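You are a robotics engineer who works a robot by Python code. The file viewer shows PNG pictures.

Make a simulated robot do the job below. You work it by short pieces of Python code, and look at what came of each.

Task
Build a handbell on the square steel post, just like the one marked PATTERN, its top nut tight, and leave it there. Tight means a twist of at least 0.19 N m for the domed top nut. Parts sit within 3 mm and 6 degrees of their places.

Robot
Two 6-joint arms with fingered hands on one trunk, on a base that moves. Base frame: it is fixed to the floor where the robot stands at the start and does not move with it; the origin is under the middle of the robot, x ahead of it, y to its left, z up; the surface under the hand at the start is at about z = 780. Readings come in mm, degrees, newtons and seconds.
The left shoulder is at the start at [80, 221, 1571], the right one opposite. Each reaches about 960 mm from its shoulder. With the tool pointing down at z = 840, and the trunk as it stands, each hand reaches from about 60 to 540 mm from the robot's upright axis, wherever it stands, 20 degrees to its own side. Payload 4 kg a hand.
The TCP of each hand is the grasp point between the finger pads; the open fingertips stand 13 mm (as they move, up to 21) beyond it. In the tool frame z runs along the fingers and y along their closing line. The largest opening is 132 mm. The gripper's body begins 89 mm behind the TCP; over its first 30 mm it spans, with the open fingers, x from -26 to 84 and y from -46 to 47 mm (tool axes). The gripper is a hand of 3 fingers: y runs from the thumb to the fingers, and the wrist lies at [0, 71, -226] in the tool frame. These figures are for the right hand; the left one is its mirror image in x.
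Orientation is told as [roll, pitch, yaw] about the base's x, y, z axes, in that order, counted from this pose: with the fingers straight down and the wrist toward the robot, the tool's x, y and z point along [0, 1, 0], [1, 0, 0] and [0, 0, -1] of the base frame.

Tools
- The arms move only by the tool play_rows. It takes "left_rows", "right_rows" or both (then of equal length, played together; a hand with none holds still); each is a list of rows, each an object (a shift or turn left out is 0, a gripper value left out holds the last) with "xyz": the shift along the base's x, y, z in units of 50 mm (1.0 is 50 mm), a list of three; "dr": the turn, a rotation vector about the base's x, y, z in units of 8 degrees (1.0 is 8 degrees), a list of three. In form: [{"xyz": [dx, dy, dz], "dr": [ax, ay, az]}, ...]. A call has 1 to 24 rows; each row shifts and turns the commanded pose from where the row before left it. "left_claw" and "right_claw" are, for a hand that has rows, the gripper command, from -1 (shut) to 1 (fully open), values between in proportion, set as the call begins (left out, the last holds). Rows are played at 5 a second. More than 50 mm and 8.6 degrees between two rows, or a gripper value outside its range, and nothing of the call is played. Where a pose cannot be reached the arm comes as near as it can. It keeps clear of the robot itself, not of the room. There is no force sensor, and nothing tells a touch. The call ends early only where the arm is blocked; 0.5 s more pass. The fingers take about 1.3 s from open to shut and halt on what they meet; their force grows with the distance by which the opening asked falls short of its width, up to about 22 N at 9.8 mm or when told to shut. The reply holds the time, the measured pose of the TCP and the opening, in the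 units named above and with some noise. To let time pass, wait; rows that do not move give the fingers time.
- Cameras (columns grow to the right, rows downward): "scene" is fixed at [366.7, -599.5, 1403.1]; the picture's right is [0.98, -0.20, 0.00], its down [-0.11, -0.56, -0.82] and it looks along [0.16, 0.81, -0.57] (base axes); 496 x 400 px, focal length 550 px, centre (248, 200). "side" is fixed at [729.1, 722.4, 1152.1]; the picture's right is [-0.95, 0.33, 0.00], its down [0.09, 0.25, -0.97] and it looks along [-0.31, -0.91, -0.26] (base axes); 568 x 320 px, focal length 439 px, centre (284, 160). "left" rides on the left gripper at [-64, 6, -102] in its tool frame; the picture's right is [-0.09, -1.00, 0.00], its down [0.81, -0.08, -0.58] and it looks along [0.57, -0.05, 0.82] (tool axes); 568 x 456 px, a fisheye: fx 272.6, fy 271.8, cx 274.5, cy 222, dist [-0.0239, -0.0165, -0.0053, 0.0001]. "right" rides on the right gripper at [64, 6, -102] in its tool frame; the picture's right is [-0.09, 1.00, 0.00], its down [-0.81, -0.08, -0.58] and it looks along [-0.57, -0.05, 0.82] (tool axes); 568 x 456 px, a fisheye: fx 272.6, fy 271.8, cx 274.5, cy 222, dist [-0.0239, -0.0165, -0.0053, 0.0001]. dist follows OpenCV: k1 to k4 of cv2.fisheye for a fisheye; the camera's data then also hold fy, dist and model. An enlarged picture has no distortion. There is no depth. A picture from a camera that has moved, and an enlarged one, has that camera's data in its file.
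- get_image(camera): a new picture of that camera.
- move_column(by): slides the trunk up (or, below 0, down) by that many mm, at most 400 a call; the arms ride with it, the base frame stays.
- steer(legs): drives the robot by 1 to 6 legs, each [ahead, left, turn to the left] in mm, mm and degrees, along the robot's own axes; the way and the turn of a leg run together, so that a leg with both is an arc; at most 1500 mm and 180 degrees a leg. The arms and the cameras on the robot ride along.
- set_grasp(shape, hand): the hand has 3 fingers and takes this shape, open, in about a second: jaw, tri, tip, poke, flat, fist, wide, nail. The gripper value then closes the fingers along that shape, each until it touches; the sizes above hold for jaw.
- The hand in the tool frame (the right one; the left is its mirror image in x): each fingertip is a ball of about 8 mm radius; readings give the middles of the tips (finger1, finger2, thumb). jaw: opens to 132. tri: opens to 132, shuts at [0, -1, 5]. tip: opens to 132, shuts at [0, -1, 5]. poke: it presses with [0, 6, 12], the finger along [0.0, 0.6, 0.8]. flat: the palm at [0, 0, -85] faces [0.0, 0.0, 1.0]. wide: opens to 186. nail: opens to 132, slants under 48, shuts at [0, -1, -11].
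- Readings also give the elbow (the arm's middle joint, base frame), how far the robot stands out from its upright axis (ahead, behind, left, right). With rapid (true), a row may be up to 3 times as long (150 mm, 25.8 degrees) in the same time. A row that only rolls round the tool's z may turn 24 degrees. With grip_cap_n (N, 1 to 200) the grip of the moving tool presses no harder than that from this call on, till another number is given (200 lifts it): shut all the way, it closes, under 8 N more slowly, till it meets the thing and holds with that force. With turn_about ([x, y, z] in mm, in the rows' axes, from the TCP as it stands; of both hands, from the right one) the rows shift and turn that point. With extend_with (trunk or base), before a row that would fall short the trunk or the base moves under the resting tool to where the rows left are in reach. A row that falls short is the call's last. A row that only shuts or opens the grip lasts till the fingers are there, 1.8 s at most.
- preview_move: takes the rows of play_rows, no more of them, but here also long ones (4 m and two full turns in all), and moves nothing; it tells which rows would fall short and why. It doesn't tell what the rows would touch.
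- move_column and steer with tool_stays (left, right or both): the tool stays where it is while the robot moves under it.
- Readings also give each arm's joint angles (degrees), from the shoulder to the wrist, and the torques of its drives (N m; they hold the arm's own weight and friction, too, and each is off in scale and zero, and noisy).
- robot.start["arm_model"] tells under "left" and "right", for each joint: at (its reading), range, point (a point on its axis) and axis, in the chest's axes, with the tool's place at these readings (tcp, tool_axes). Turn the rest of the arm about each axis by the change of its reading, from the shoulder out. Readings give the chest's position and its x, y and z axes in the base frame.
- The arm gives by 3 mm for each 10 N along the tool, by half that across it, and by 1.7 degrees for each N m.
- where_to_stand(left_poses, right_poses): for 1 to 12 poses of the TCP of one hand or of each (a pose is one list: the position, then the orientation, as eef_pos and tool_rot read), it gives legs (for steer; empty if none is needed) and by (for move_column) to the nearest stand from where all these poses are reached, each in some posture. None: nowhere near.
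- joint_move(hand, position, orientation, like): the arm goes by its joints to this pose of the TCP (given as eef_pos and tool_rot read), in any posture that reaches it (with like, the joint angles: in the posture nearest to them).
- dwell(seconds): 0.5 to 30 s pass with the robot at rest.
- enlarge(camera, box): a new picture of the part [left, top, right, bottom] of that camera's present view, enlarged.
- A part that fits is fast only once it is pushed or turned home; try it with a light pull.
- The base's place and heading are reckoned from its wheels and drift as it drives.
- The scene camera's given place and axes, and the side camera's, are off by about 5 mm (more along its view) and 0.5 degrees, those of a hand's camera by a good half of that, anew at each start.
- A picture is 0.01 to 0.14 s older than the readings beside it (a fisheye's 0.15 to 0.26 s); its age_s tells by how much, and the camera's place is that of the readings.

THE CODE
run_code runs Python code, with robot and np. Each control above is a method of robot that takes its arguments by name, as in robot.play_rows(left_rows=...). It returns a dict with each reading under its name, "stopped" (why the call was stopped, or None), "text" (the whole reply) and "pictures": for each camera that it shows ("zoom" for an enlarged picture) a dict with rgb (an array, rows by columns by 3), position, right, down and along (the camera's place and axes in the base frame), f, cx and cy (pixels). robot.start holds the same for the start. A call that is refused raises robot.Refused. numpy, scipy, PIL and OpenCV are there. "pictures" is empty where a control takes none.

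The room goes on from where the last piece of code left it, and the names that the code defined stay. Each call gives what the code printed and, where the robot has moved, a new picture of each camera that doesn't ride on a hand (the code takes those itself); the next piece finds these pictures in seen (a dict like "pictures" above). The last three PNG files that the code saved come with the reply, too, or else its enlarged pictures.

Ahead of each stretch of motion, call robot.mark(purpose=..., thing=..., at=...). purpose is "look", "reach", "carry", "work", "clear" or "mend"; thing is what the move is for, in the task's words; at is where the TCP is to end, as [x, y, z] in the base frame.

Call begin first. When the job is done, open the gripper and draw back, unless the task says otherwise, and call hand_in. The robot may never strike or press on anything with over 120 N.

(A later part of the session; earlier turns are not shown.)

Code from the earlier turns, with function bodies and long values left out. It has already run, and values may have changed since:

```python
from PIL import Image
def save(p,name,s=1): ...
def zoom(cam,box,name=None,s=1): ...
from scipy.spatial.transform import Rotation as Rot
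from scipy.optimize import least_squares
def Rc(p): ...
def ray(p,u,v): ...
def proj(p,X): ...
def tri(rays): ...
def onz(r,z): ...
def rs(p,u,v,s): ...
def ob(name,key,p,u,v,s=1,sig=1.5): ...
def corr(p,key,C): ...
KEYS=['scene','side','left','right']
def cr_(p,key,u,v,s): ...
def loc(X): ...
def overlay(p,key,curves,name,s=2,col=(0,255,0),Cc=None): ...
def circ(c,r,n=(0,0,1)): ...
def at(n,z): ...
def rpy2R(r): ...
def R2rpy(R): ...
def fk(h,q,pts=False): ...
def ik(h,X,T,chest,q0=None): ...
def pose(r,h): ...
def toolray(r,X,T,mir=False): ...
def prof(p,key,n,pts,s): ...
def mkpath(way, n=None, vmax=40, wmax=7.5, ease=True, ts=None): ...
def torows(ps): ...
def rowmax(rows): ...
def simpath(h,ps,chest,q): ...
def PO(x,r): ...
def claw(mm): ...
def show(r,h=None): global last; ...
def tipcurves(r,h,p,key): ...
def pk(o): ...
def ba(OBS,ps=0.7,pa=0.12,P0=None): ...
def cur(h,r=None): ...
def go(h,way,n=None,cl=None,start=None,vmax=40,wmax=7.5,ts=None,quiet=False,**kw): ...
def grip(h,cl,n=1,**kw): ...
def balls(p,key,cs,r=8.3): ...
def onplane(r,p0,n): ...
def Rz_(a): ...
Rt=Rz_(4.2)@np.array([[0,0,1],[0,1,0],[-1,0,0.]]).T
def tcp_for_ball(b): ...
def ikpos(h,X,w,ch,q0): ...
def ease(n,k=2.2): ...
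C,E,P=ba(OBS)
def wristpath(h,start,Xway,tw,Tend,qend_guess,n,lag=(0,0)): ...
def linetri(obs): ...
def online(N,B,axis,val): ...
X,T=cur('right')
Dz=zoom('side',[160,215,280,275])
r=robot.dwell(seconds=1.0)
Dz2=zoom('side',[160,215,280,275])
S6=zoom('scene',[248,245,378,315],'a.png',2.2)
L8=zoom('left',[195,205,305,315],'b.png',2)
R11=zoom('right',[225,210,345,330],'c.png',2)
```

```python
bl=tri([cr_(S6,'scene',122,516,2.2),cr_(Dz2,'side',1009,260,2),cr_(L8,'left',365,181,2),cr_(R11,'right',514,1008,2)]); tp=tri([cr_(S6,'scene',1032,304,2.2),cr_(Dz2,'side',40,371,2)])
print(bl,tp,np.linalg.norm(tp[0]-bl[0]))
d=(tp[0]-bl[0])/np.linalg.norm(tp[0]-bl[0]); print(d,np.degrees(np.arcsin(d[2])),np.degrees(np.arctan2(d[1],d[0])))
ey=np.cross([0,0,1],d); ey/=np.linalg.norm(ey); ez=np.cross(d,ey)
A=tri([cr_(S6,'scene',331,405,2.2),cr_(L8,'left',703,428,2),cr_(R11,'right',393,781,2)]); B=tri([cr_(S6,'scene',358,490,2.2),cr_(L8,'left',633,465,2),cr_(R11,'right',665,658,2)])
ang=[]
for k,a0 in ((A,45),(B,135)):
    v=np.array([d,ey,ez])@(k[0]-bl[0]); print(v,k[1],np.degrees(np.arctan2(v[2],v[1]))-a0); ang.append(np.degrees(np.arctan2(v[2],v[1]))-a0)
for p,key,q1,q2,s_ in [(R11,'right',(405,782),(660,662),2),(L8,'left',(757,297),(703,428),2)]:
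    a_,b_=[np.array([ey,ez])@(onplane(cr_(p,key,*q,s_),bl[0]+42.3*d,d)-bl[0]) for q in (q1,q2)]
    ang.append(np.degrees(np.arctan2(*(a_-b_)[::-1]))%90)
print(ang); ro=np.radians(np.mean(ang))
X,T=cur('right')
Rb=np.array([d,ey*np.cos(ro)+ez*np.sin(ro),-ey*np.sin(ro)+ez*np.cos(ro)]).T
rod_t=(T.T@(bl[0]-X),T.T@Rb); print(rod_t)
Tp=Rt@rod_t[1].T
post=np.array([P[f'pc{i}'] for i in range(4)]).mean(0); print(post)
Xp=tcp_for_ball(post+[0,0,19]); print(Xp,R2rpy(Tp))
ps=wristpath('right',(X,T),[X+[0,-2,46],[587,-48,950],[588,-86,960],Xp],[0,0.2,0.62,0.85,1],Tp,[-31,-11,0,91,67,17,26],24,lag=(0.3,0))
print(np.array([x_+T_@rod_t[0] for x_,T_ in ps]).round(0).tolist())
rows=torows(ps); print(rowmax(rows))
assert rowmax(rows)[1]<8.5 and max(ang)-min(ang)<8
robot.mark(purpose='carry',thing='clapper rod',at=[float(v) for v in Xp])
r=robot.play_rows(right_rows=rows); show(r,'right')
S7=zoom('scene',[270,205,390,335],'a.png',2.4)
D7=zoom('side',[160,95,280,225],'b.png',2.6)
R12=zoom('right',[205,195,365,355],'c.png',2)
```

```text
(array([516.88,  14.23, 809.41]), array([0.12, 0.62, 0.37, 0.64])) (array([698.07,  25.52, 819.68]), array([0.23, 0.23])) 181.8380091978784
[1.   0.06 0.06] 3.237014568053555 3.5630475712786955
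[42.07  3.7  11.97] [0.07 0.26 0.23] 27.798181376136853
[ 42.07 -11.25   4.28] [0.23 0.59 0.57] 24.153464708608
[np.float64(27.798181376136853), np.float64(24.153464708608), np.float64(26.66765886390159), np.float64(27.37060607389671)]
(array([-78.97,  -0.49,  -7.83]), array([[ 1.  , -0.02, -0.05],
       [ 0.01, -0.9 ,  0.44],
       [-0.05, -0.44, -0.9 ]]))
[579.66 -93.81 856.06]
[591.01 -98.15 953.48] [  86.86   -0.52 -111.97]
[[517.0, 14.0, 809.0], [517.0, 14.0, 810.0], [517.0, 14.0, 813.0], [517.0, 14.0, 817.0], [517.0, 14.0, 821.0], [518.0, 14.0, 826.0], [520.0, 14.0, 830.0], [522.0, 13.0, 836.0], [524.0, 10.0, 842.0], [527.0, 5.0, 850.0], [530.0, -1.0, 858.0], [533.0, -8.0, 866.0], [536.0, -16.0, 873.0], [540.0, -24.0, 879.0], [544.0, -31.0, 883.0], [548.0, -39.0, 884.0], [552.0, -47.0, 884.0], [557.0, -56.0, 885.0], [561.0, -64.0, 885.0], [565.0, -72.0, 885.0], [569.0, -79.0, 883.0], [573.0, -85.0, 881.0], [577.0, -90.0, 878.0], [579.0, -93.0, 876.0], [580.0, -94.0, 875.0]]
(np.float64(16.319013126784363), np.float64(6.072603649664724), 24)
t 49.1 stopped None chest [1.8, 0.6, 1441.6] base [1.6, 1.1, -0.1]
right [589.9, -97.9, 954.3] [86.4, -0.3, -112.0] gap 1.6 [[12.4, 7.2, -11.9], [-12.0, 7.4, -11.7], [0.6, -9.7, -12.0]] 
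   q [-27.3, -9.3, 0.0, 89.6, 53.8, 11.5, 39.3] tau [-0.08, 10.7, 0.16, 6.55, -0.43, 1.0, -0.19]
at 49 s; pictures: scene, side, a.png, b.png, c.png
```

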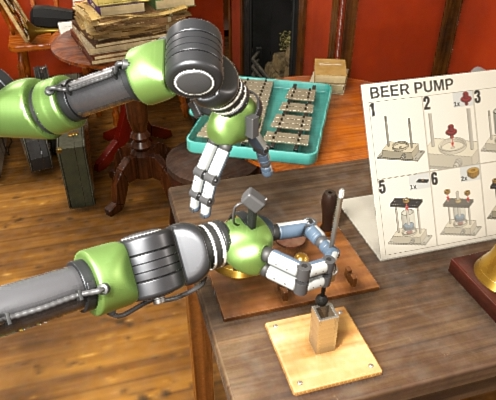

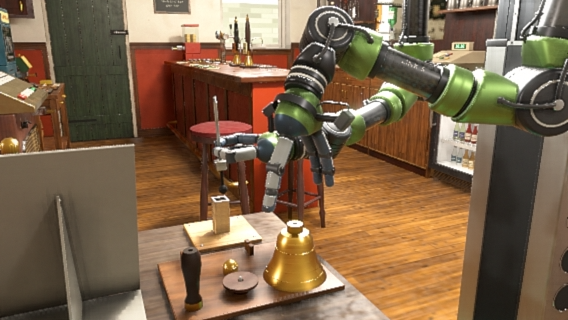

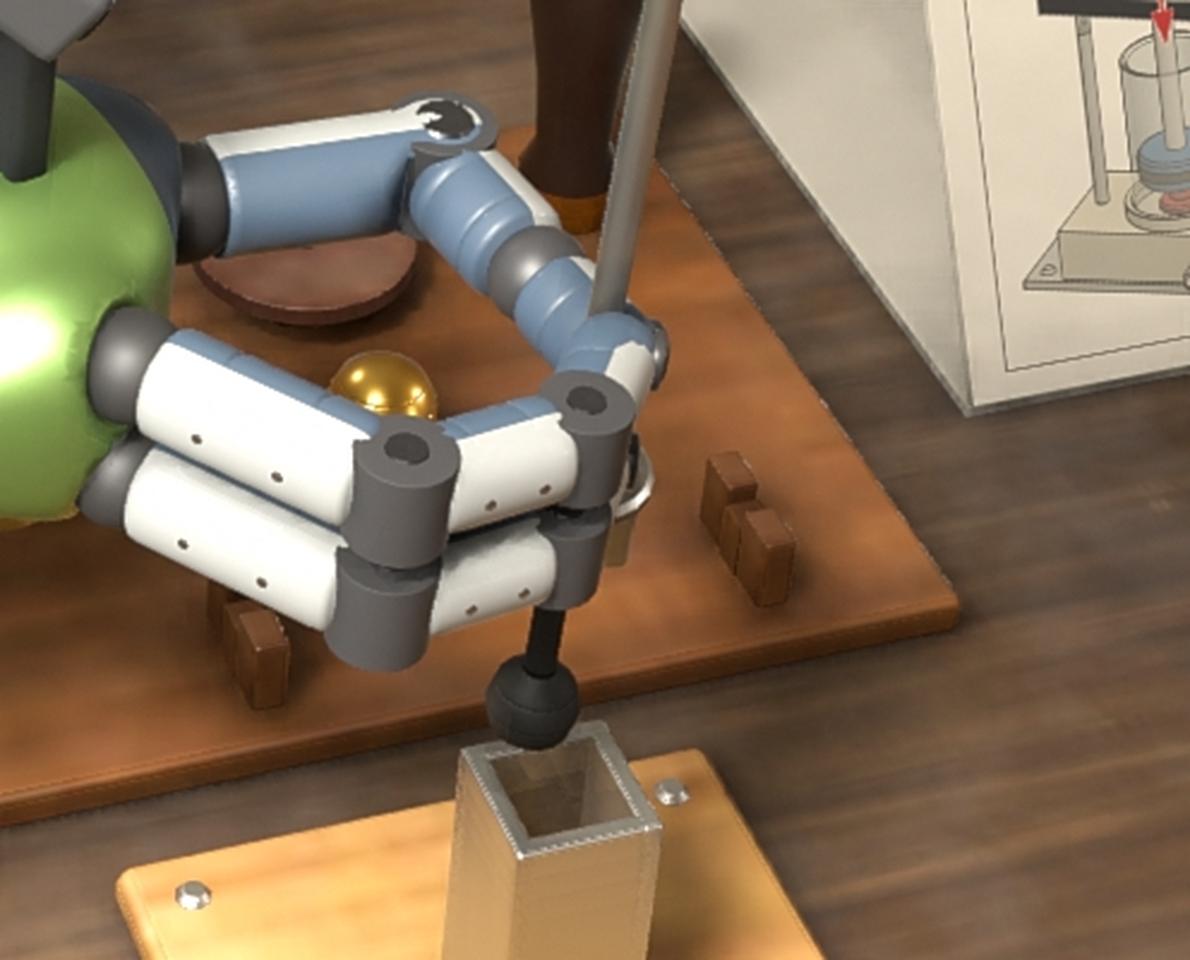

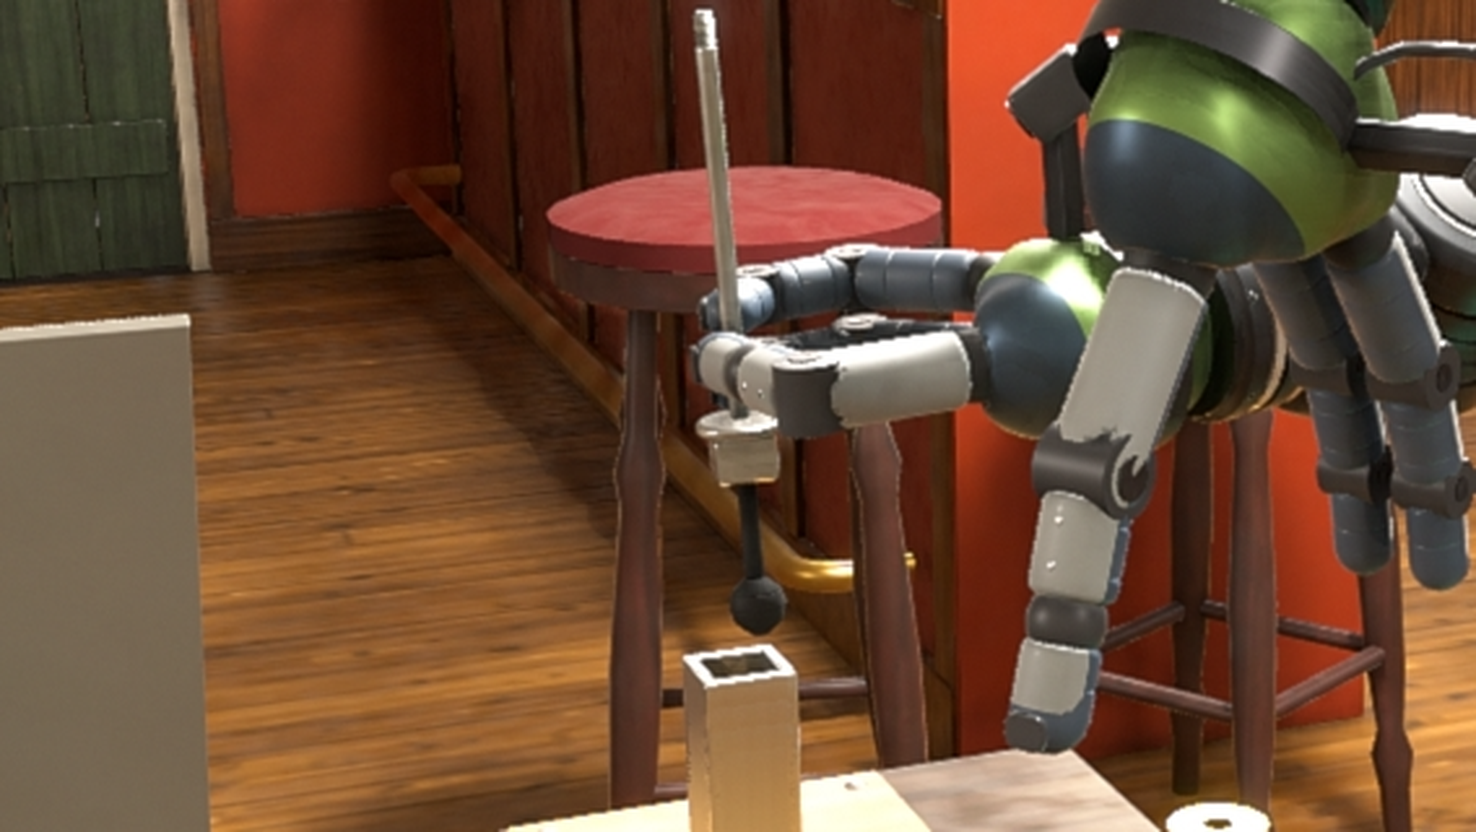

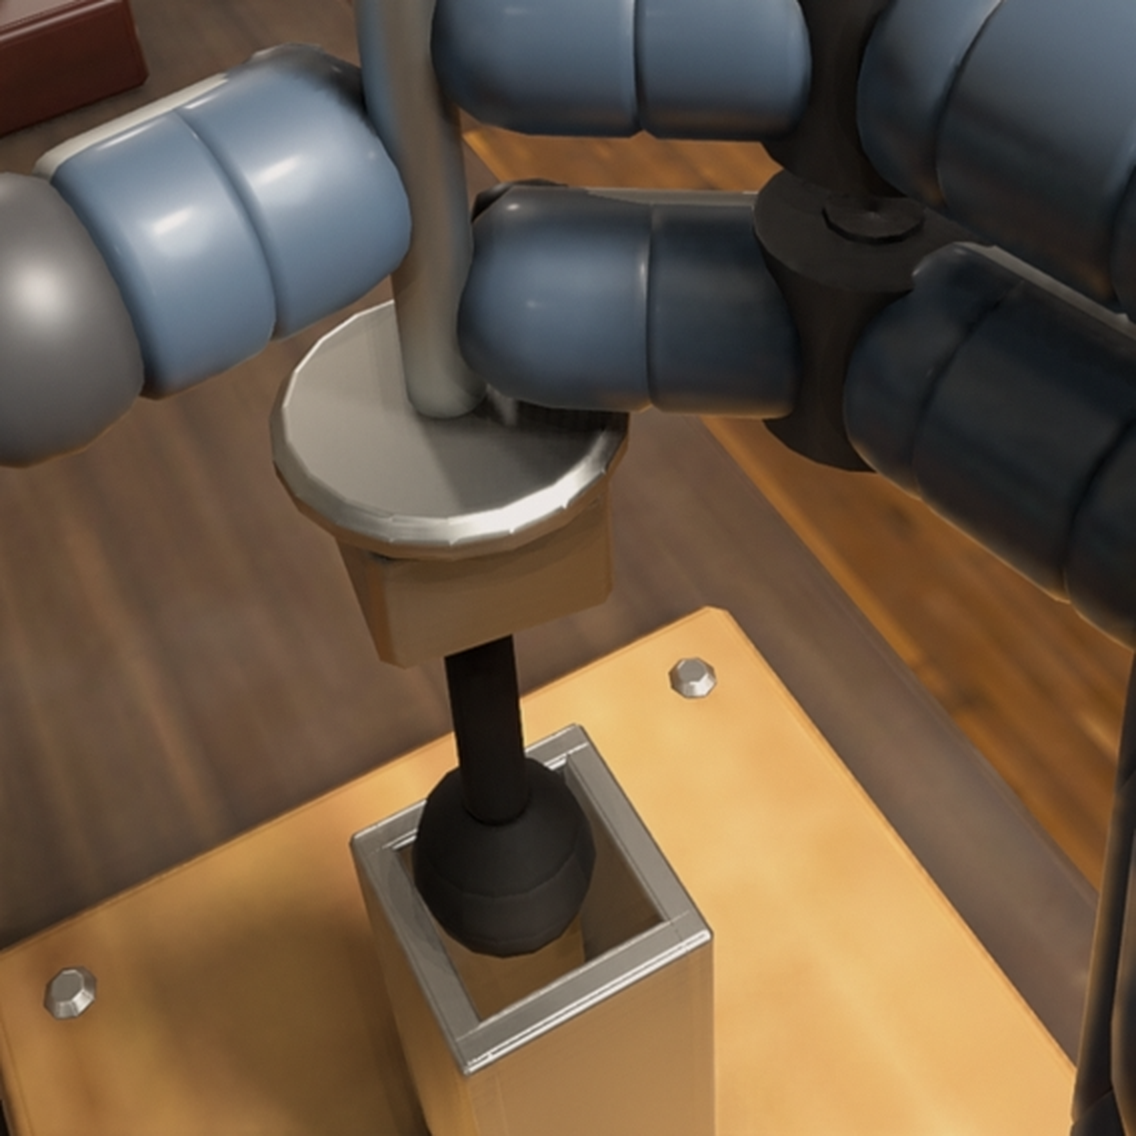

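```python
S9=zoom('scene',[300,180,380,330],'a.png',2.8)
D9=zoom('side',[195,150,255,210],'b.png',2.6)
L11=zoom('left',[190,280,290,400],'c.png',2)
```

```text
at 49 s; pictures: a.png, b.png, c.png
```

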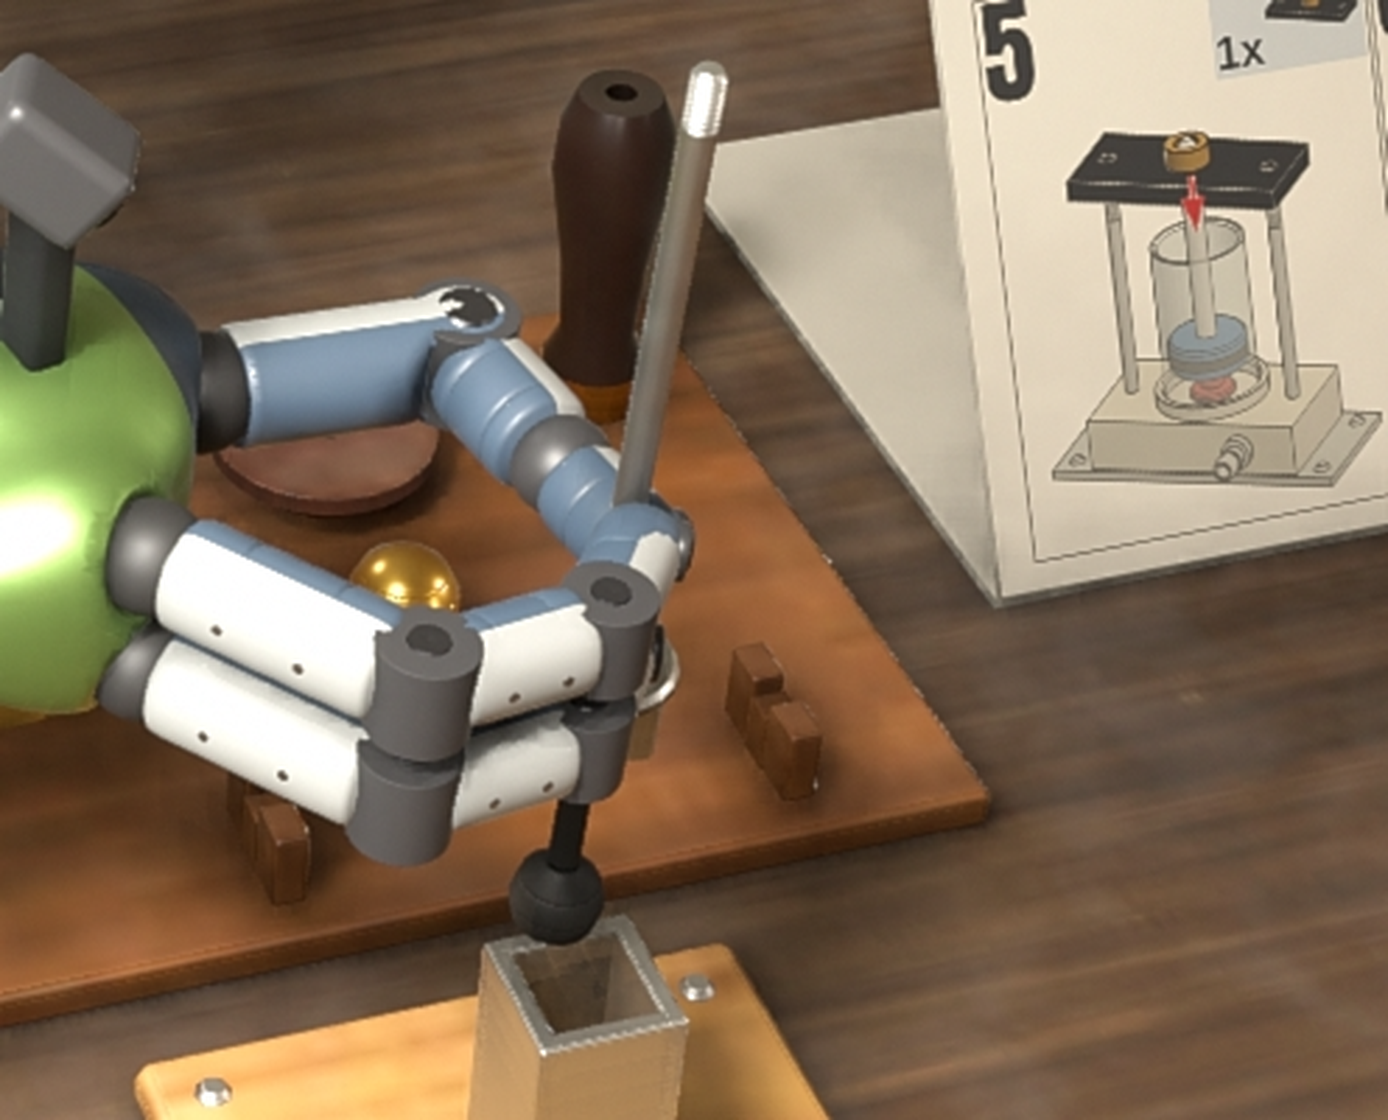

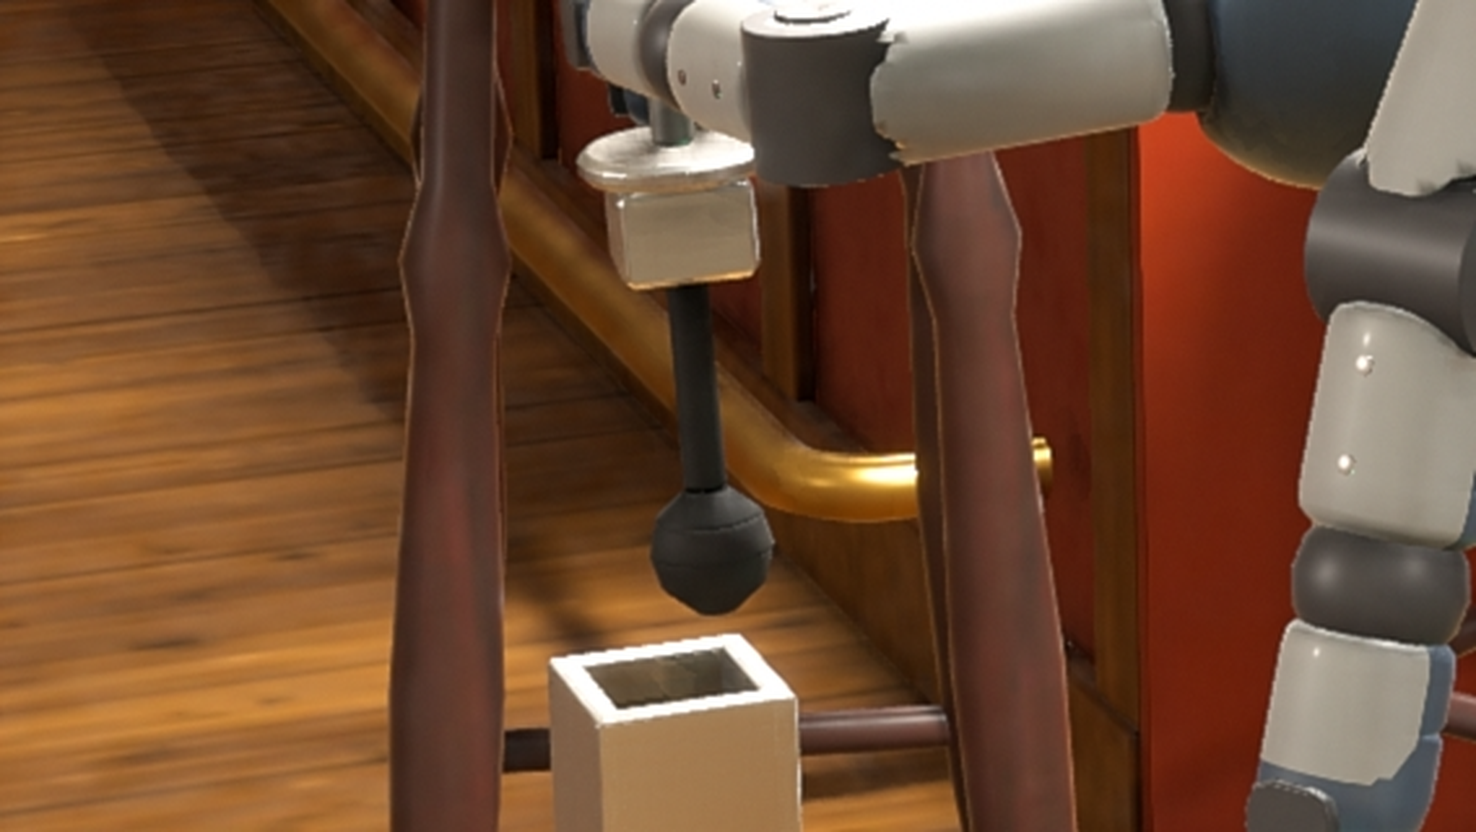

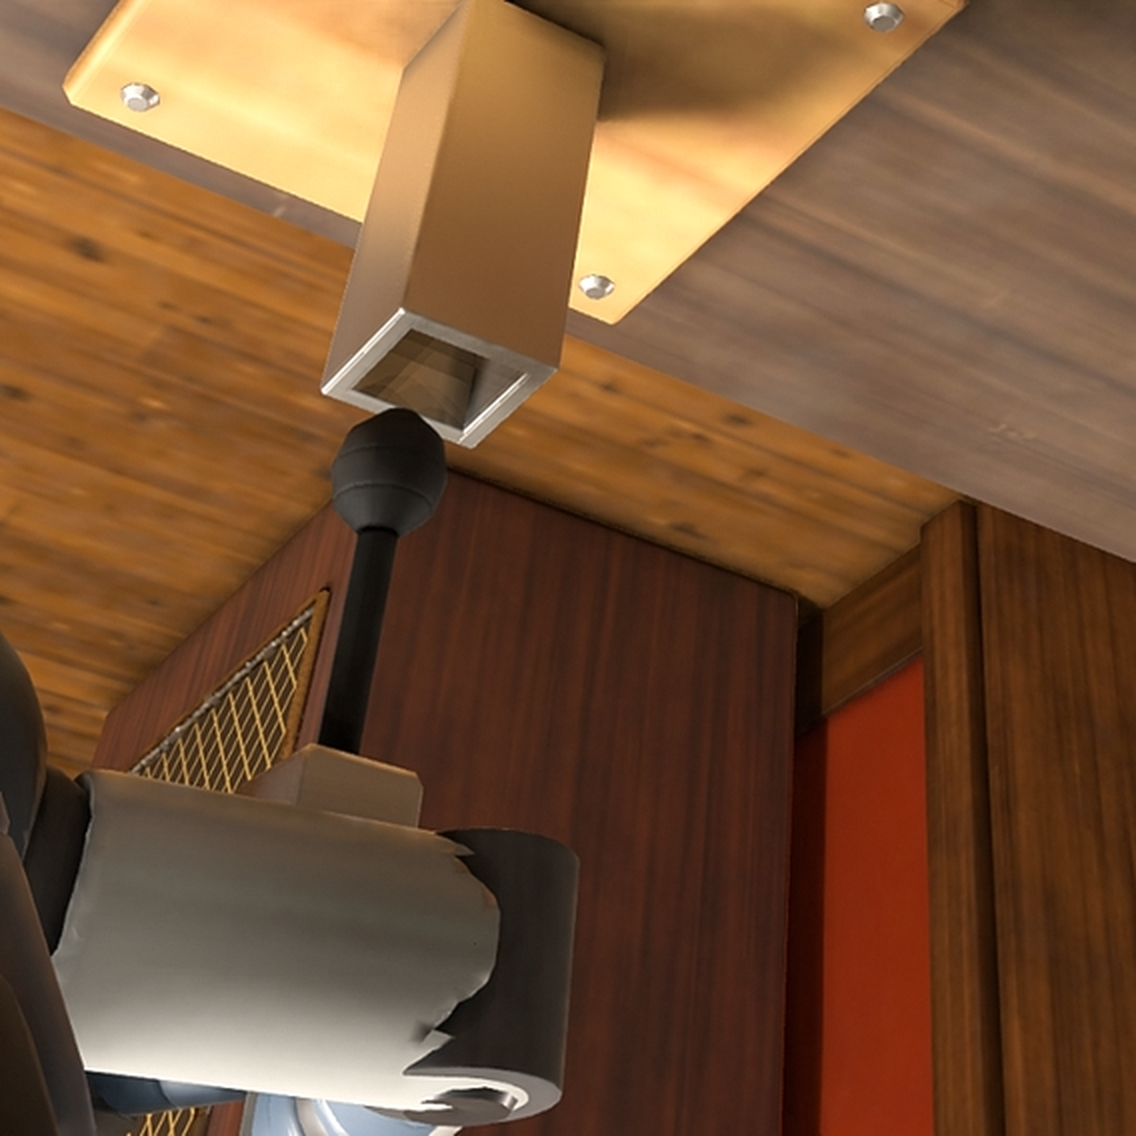

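```python
def resect(p,key,obs,s_,sig=2,ps=1.0,pa=0.2):
    def f(x):
        q=corr(p,key,{key:C[key]+x})
        return np.r_[x/([ps]*3+[pa]*3),(((proj(q,np.array([P[n] for n,_,_ in obs]))+0.5)*s_-0.5-np.array([o[1:] for o in obs]))/sig).ravel()]
    s=least_squares(f,np.zeros(6)); print(key,'resect',s.x,np.abs(s.fun[6:]).max().round(1))
    return corr(p,key,{key:C[key]+s.x})
qR=resect(R12,'right',[('pc0',467,1077),('pc1',349,837),('pc2',580,722),('pc3',714,936),('sc1',69,988),('sc2',693,675)],2,3)
qL=resect(L11,'left',[('pc0',402,308),('pc1',559,369),('pc2',469,449),('pc3',320,391),('sc1',882,21),('sc2',596,291),('sc3',139,101)],2,3)
qS=corr(S9,'scene',C); qD=corr(D9,'side',C)
bl=tri([rs(qR,504,853,2),rs(qL,388,474,2),rs(qS,557,897,2.8),rs(qD,713,548,2.6)])
tp=tri([rs(qS,709,69,2.8),cr_(D7,'side',704,12,2.6)])
print(bl,tp,np.linalg.norm(tp[0]-bl[0]))
d=(tp[0]-bl[0])/np.linalg.norm(tp[0]-bl[0]); print(d,np.degrees(d[:2]))
col=tri([rs(qR,445,388,2),rs(qD,672,139,2.6)]); print(col,(col[0]-bl[0])/np.linalg.norm(col[0]-bl[0]),np.linalg.norm(col[0]-bl[0]))
a_,b_=[onplane(rs(qR,*q,2),bl[0]+42.3*d,d) for q in ((405,667),(608,597))]; print(np.degrees(np.arctan2(*(a_-b_)[1::-1]))-90)
a_,b_=[onplane(rs(qR,*q,2),bl[0]+54.2*d,d) for q in ((385,557),(606,480))]; print(np.degrees(np.arctan2(*(a_-b_)[1::-1]))-90)
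def blockcurves(b,d,yaw,w=9.6):
    ex=np.array([np.cos(np.radians(yaw)),np.sin(np.radians(yaw)),0]); ex-=d*(ex@d); ex/=np.linalg.norm(ex); ey=np.cross(d,ex)
    sq=[ex*i*w+ey*j*w for i,j in ((1,1),(1,-1),(-1,-1),(-1,1),(1,1))]
    return [[b+d*s+v for v in sq] for s in (42,54.5)]+[[b+d*42+v,b+d*54.5+v] for v in sq]+[[b,b+182*d]]
ZC={k:np.zeros(6) for k in KEYS}
overlay(qR,'right',blockcurves(bl[0],d,4.2),'a.png',2,Cc=ZC); overlay(qD,'side',blockcurves(bl[0],d,4.2),'b.png',2.6,Cc=ZC)
```

```text
right resect [ 0.2   0.92 -0.81  0.16  0.06 -0.02] 1.1
left resect [-0.23 -0.   -0.13  0.01 -0.   -0.06] 0.8
(array([573.4 , -90.41, 875.82]), array([0.22, 0.3 , 0.1 , 0.27])) (array([ 582.11,  -96.15, 1056.78]), array([0.26, 0.26])) 181.26200085711798
[ 0.05 -0.03  1.  ] [ 2.75 -1.81]
(array([576.74, -92.08, 935.32]), array([0.38, 0.38])) [ 0.06 -0.03  1.  ] 59.616127002565136
-1.9286719995569968
-0.5343333248996487
at 49 s; pictures: a.png, b.png
```

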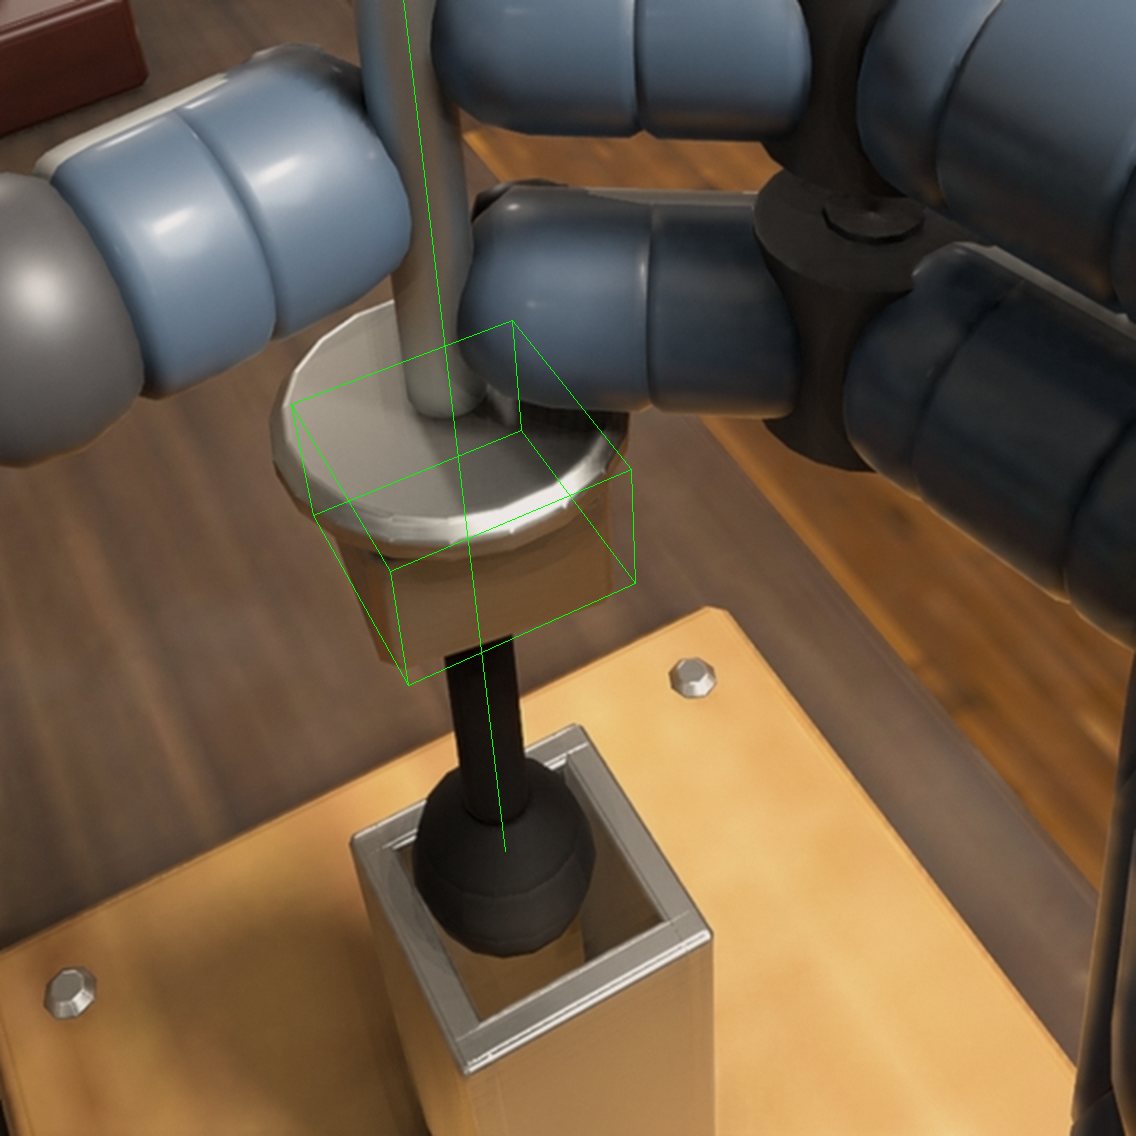

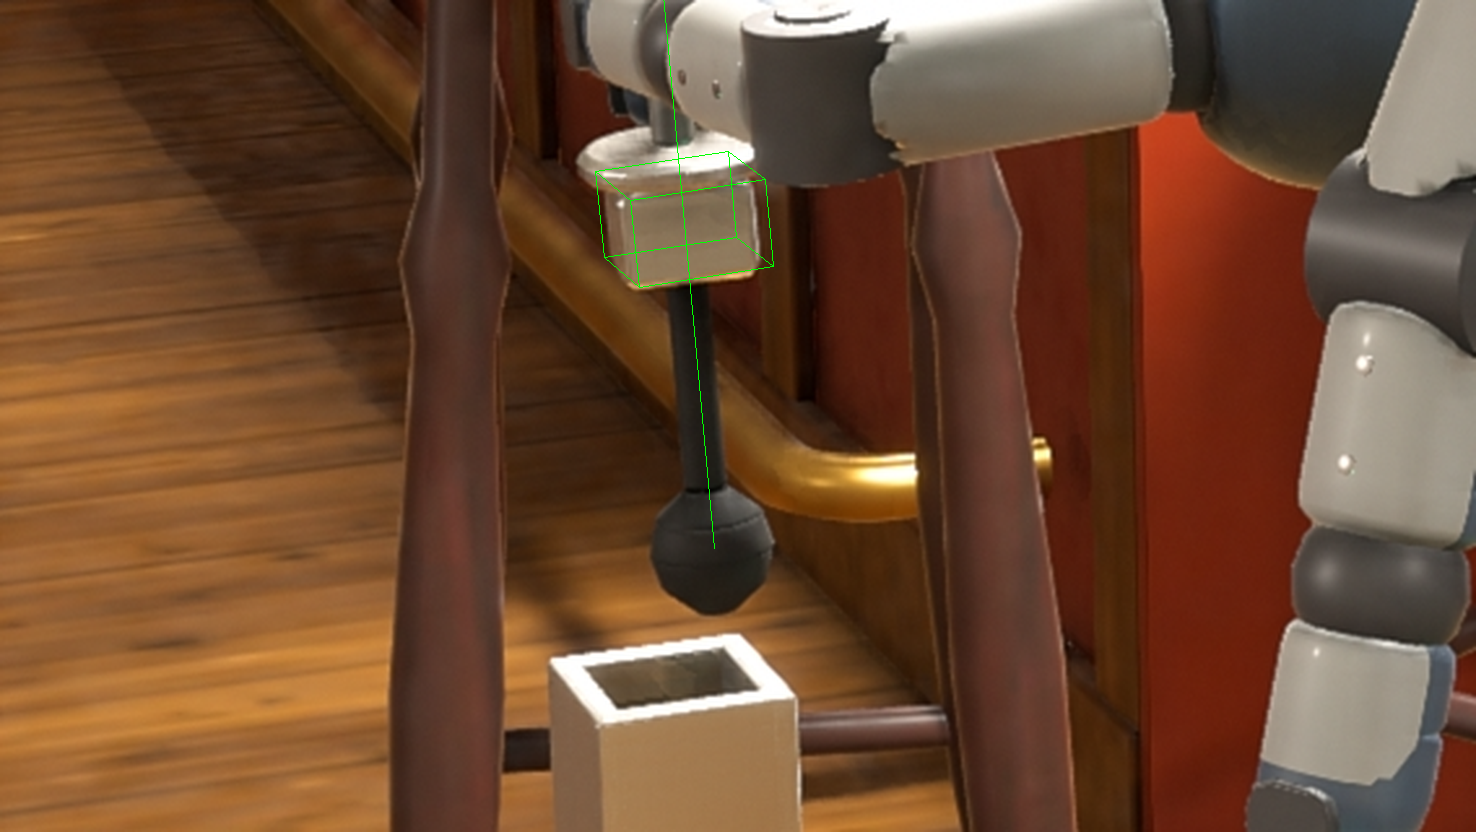

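```python
def align(d):
    d=d/np.linalg.norm(d); v=np.cross(d,[0,0,1]); return Rot.from_rotvec(v/np.linalg.norm(v)*np.arcsin(np.linalg.norm(v))).as_matrix()
X,T=cur('right'); dd=d*0.6+0.4*(col[0]-bl[0])/np.linalg.norm(col[0]-bl[0])
Rc_=Rz_(5.4)@align(dd); T1=Rc_@T
def Xfor(b): return np.array(b)+Rc_@(X-bl[0])
Xa=Xfor(post+[0,0,13]); Xb=Xfor(post+[0,0,-38.5]); print(X,Xa,Xb)
robot.mark(purpose='carry',thing='clapper rod',at=[float(v) for v in Xb])
ps=mkpath([(X,T),(Xa,T1),(Xa-[0,0,8],T1),(Xb,T1)],n=14,ts=[0,4,6,13]); rows=torows(ps); print(rowmax(rows))
r=robot.play_rows(right_rows=rows); show(r,'right')
S9=zoom('scene',[290,200,370,335],'a.png',2.6)
D9=zoom('side',[195,160,255,220],'b.png',2.6)
R12=zoom('right',[215,200,345,330],'c.png',2)
```

```text
[590.28 -98.3  954.25] [592.96 -98.08 948.45] [592.96 -98.08 896.95]
(np.float64(7.620465500725686), np.float64(1.716150570995068), 14)
t 52.2 stopped None chest [1.9, 0.6, 1441.6] base [1.6, 1.1, -0.1]
right [592.8, -98.9, 898.2] [90.0, -1.1, -106.7] gap 1.8 [[12.4, 7.2, -11.9], [-12.0, 7.4, -11.7], [0.4, -9.0, -13.3]] 
   q [-23.4, -6.1, 0.0, 73.8, 0.3, 21.8, 88.8] tau [0.03, 11.03, -0.27, 6.25, -0.2, 1.63, -0.17]
at 52 s; pictures: scene, side, a.png, b.png, c.png
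```

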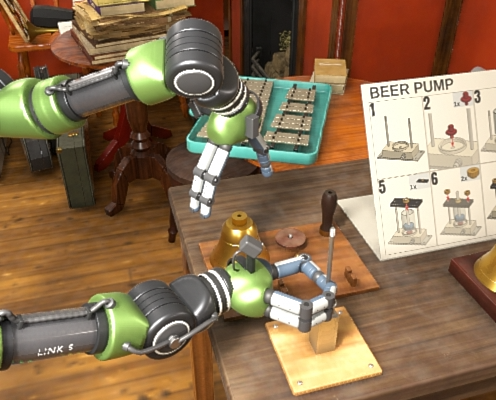

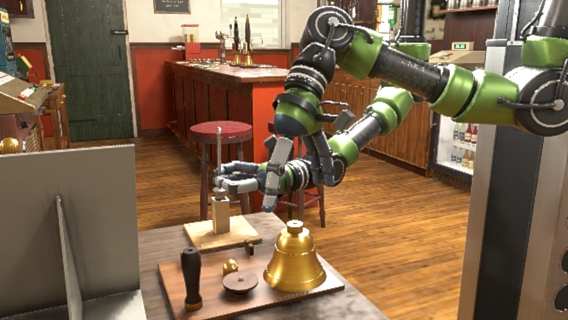

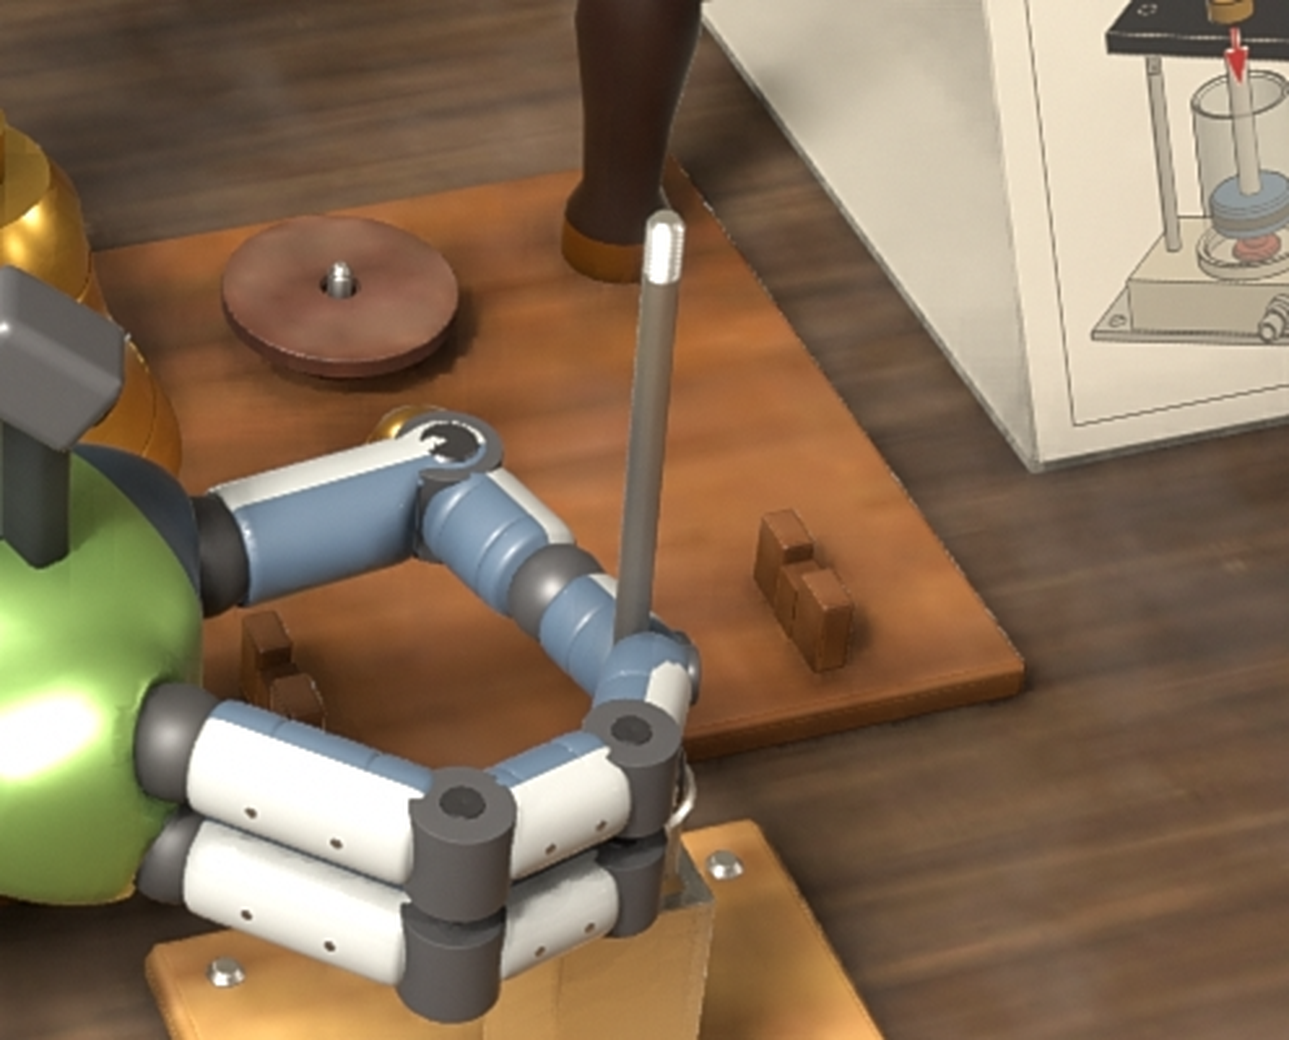

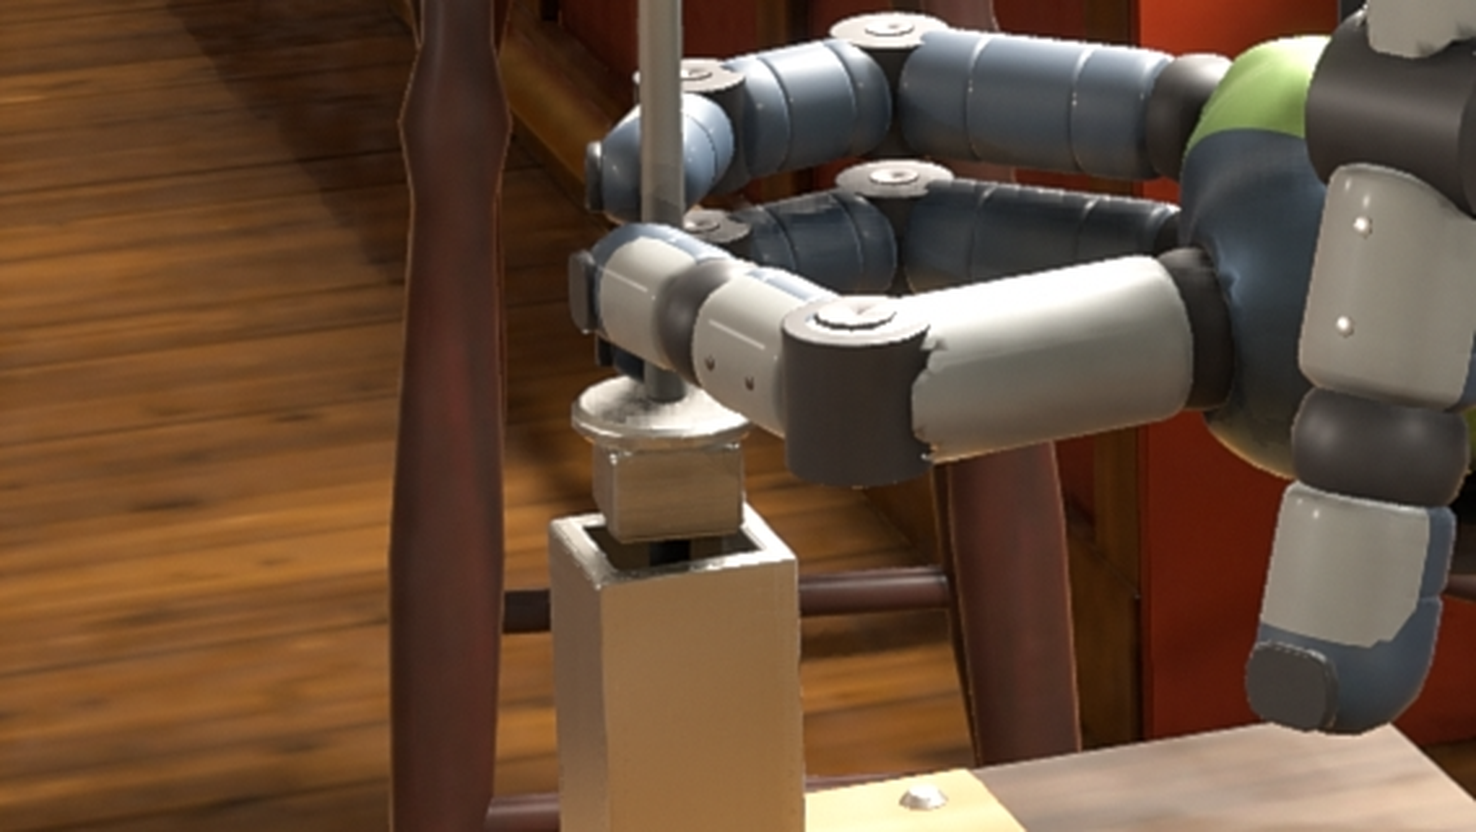

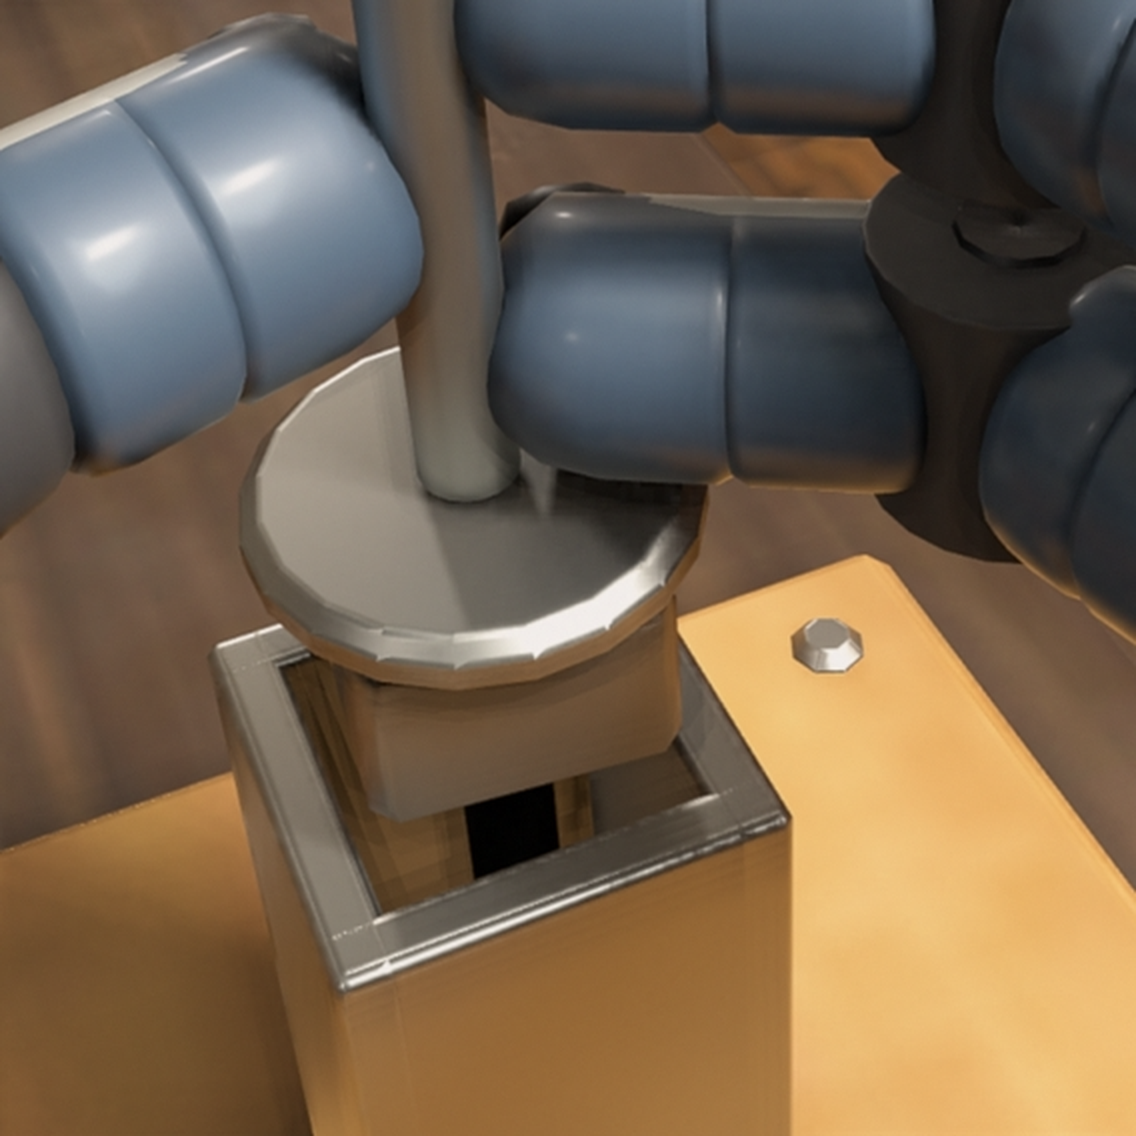

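```python
qR=resect(R12,'right',[('pc0',342,996),('pc1',208,650),('pc3',792,817),('sc2',827,636)],2,4)
qS=corr(S9,'scene',C); qD=corr(D9,'side',C)
L11=zoom('left',[200,285,280,365],'c.png',1.6)
col=tri([rs(qR,467,462,2),rs(qD,664,393,2.6)]); print(col)
N,B,dd=linetri([(S9,'scene',[(664,222),(632,620)],2.6),(D9,'side',[(660,0),(663,380)],2.6)]); 
o,d1=rs(qR,403,0,2); o,d2=rs(qR,467,462,2); n_=np.cross(d1,d2); n_/=np.linalg.norm(n_); N=np.vstack([N,n_]); B=np.r_[B,n_@o]
lo_=online(N,B,2,860); hi_=online(N,B,2,960); print(lo_,hi_)
d=(hi_[0]-lo_[0]); d/=np.linalg.norm(d); print(np.degrees(d[:2]))
b0=col[0]-59.3*d
a_,b_=[onplane(rs(qR,*q,2),b0+42.3*d,d) for q in ((405,820),(668,750))]; yaw=np.degrees(np.arctan2(*(a_-b_)[1::-1]))-90; print(yaw, b0+42*d, b0+42*d-post)
sq=[post+Rz_(4.2)@np.array([i*10.3,j*10.3,0]) for i,j in ((1,1),(1,-1),(-1,-1),(-1,1),(1,1))]
overlay(qR,'right',blockcurves(b0,d,yaw,9.2)+[sq],'a.png',2,Cc=ZC); overlay(qD,'side',blockcurves(b0,d,yaw,9.2)+[sq],'b.png',2.6,Cc=ZC)
```

```text
right resect [-0.31  0.1  -0.98  0.07 -0.15 -0.16] 1.8
(array([579.94, -94.55, 877.86]), array([0.2, 0.2]))
(array([580.  , -94.82, 860.  ]), array([-0.41, -0.4 ,  0.08])) (array([577.84, -92.92, 960.  ]), array([ 0.02,  0.02, -0.  ]))
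[-1.24  1.09]
-2.4686604119075355 [580.31 -94.88 860.56] [ 0.65 -1.07  4.5 ]
at 52 s; pictures: c.png, a.png, b.png
```

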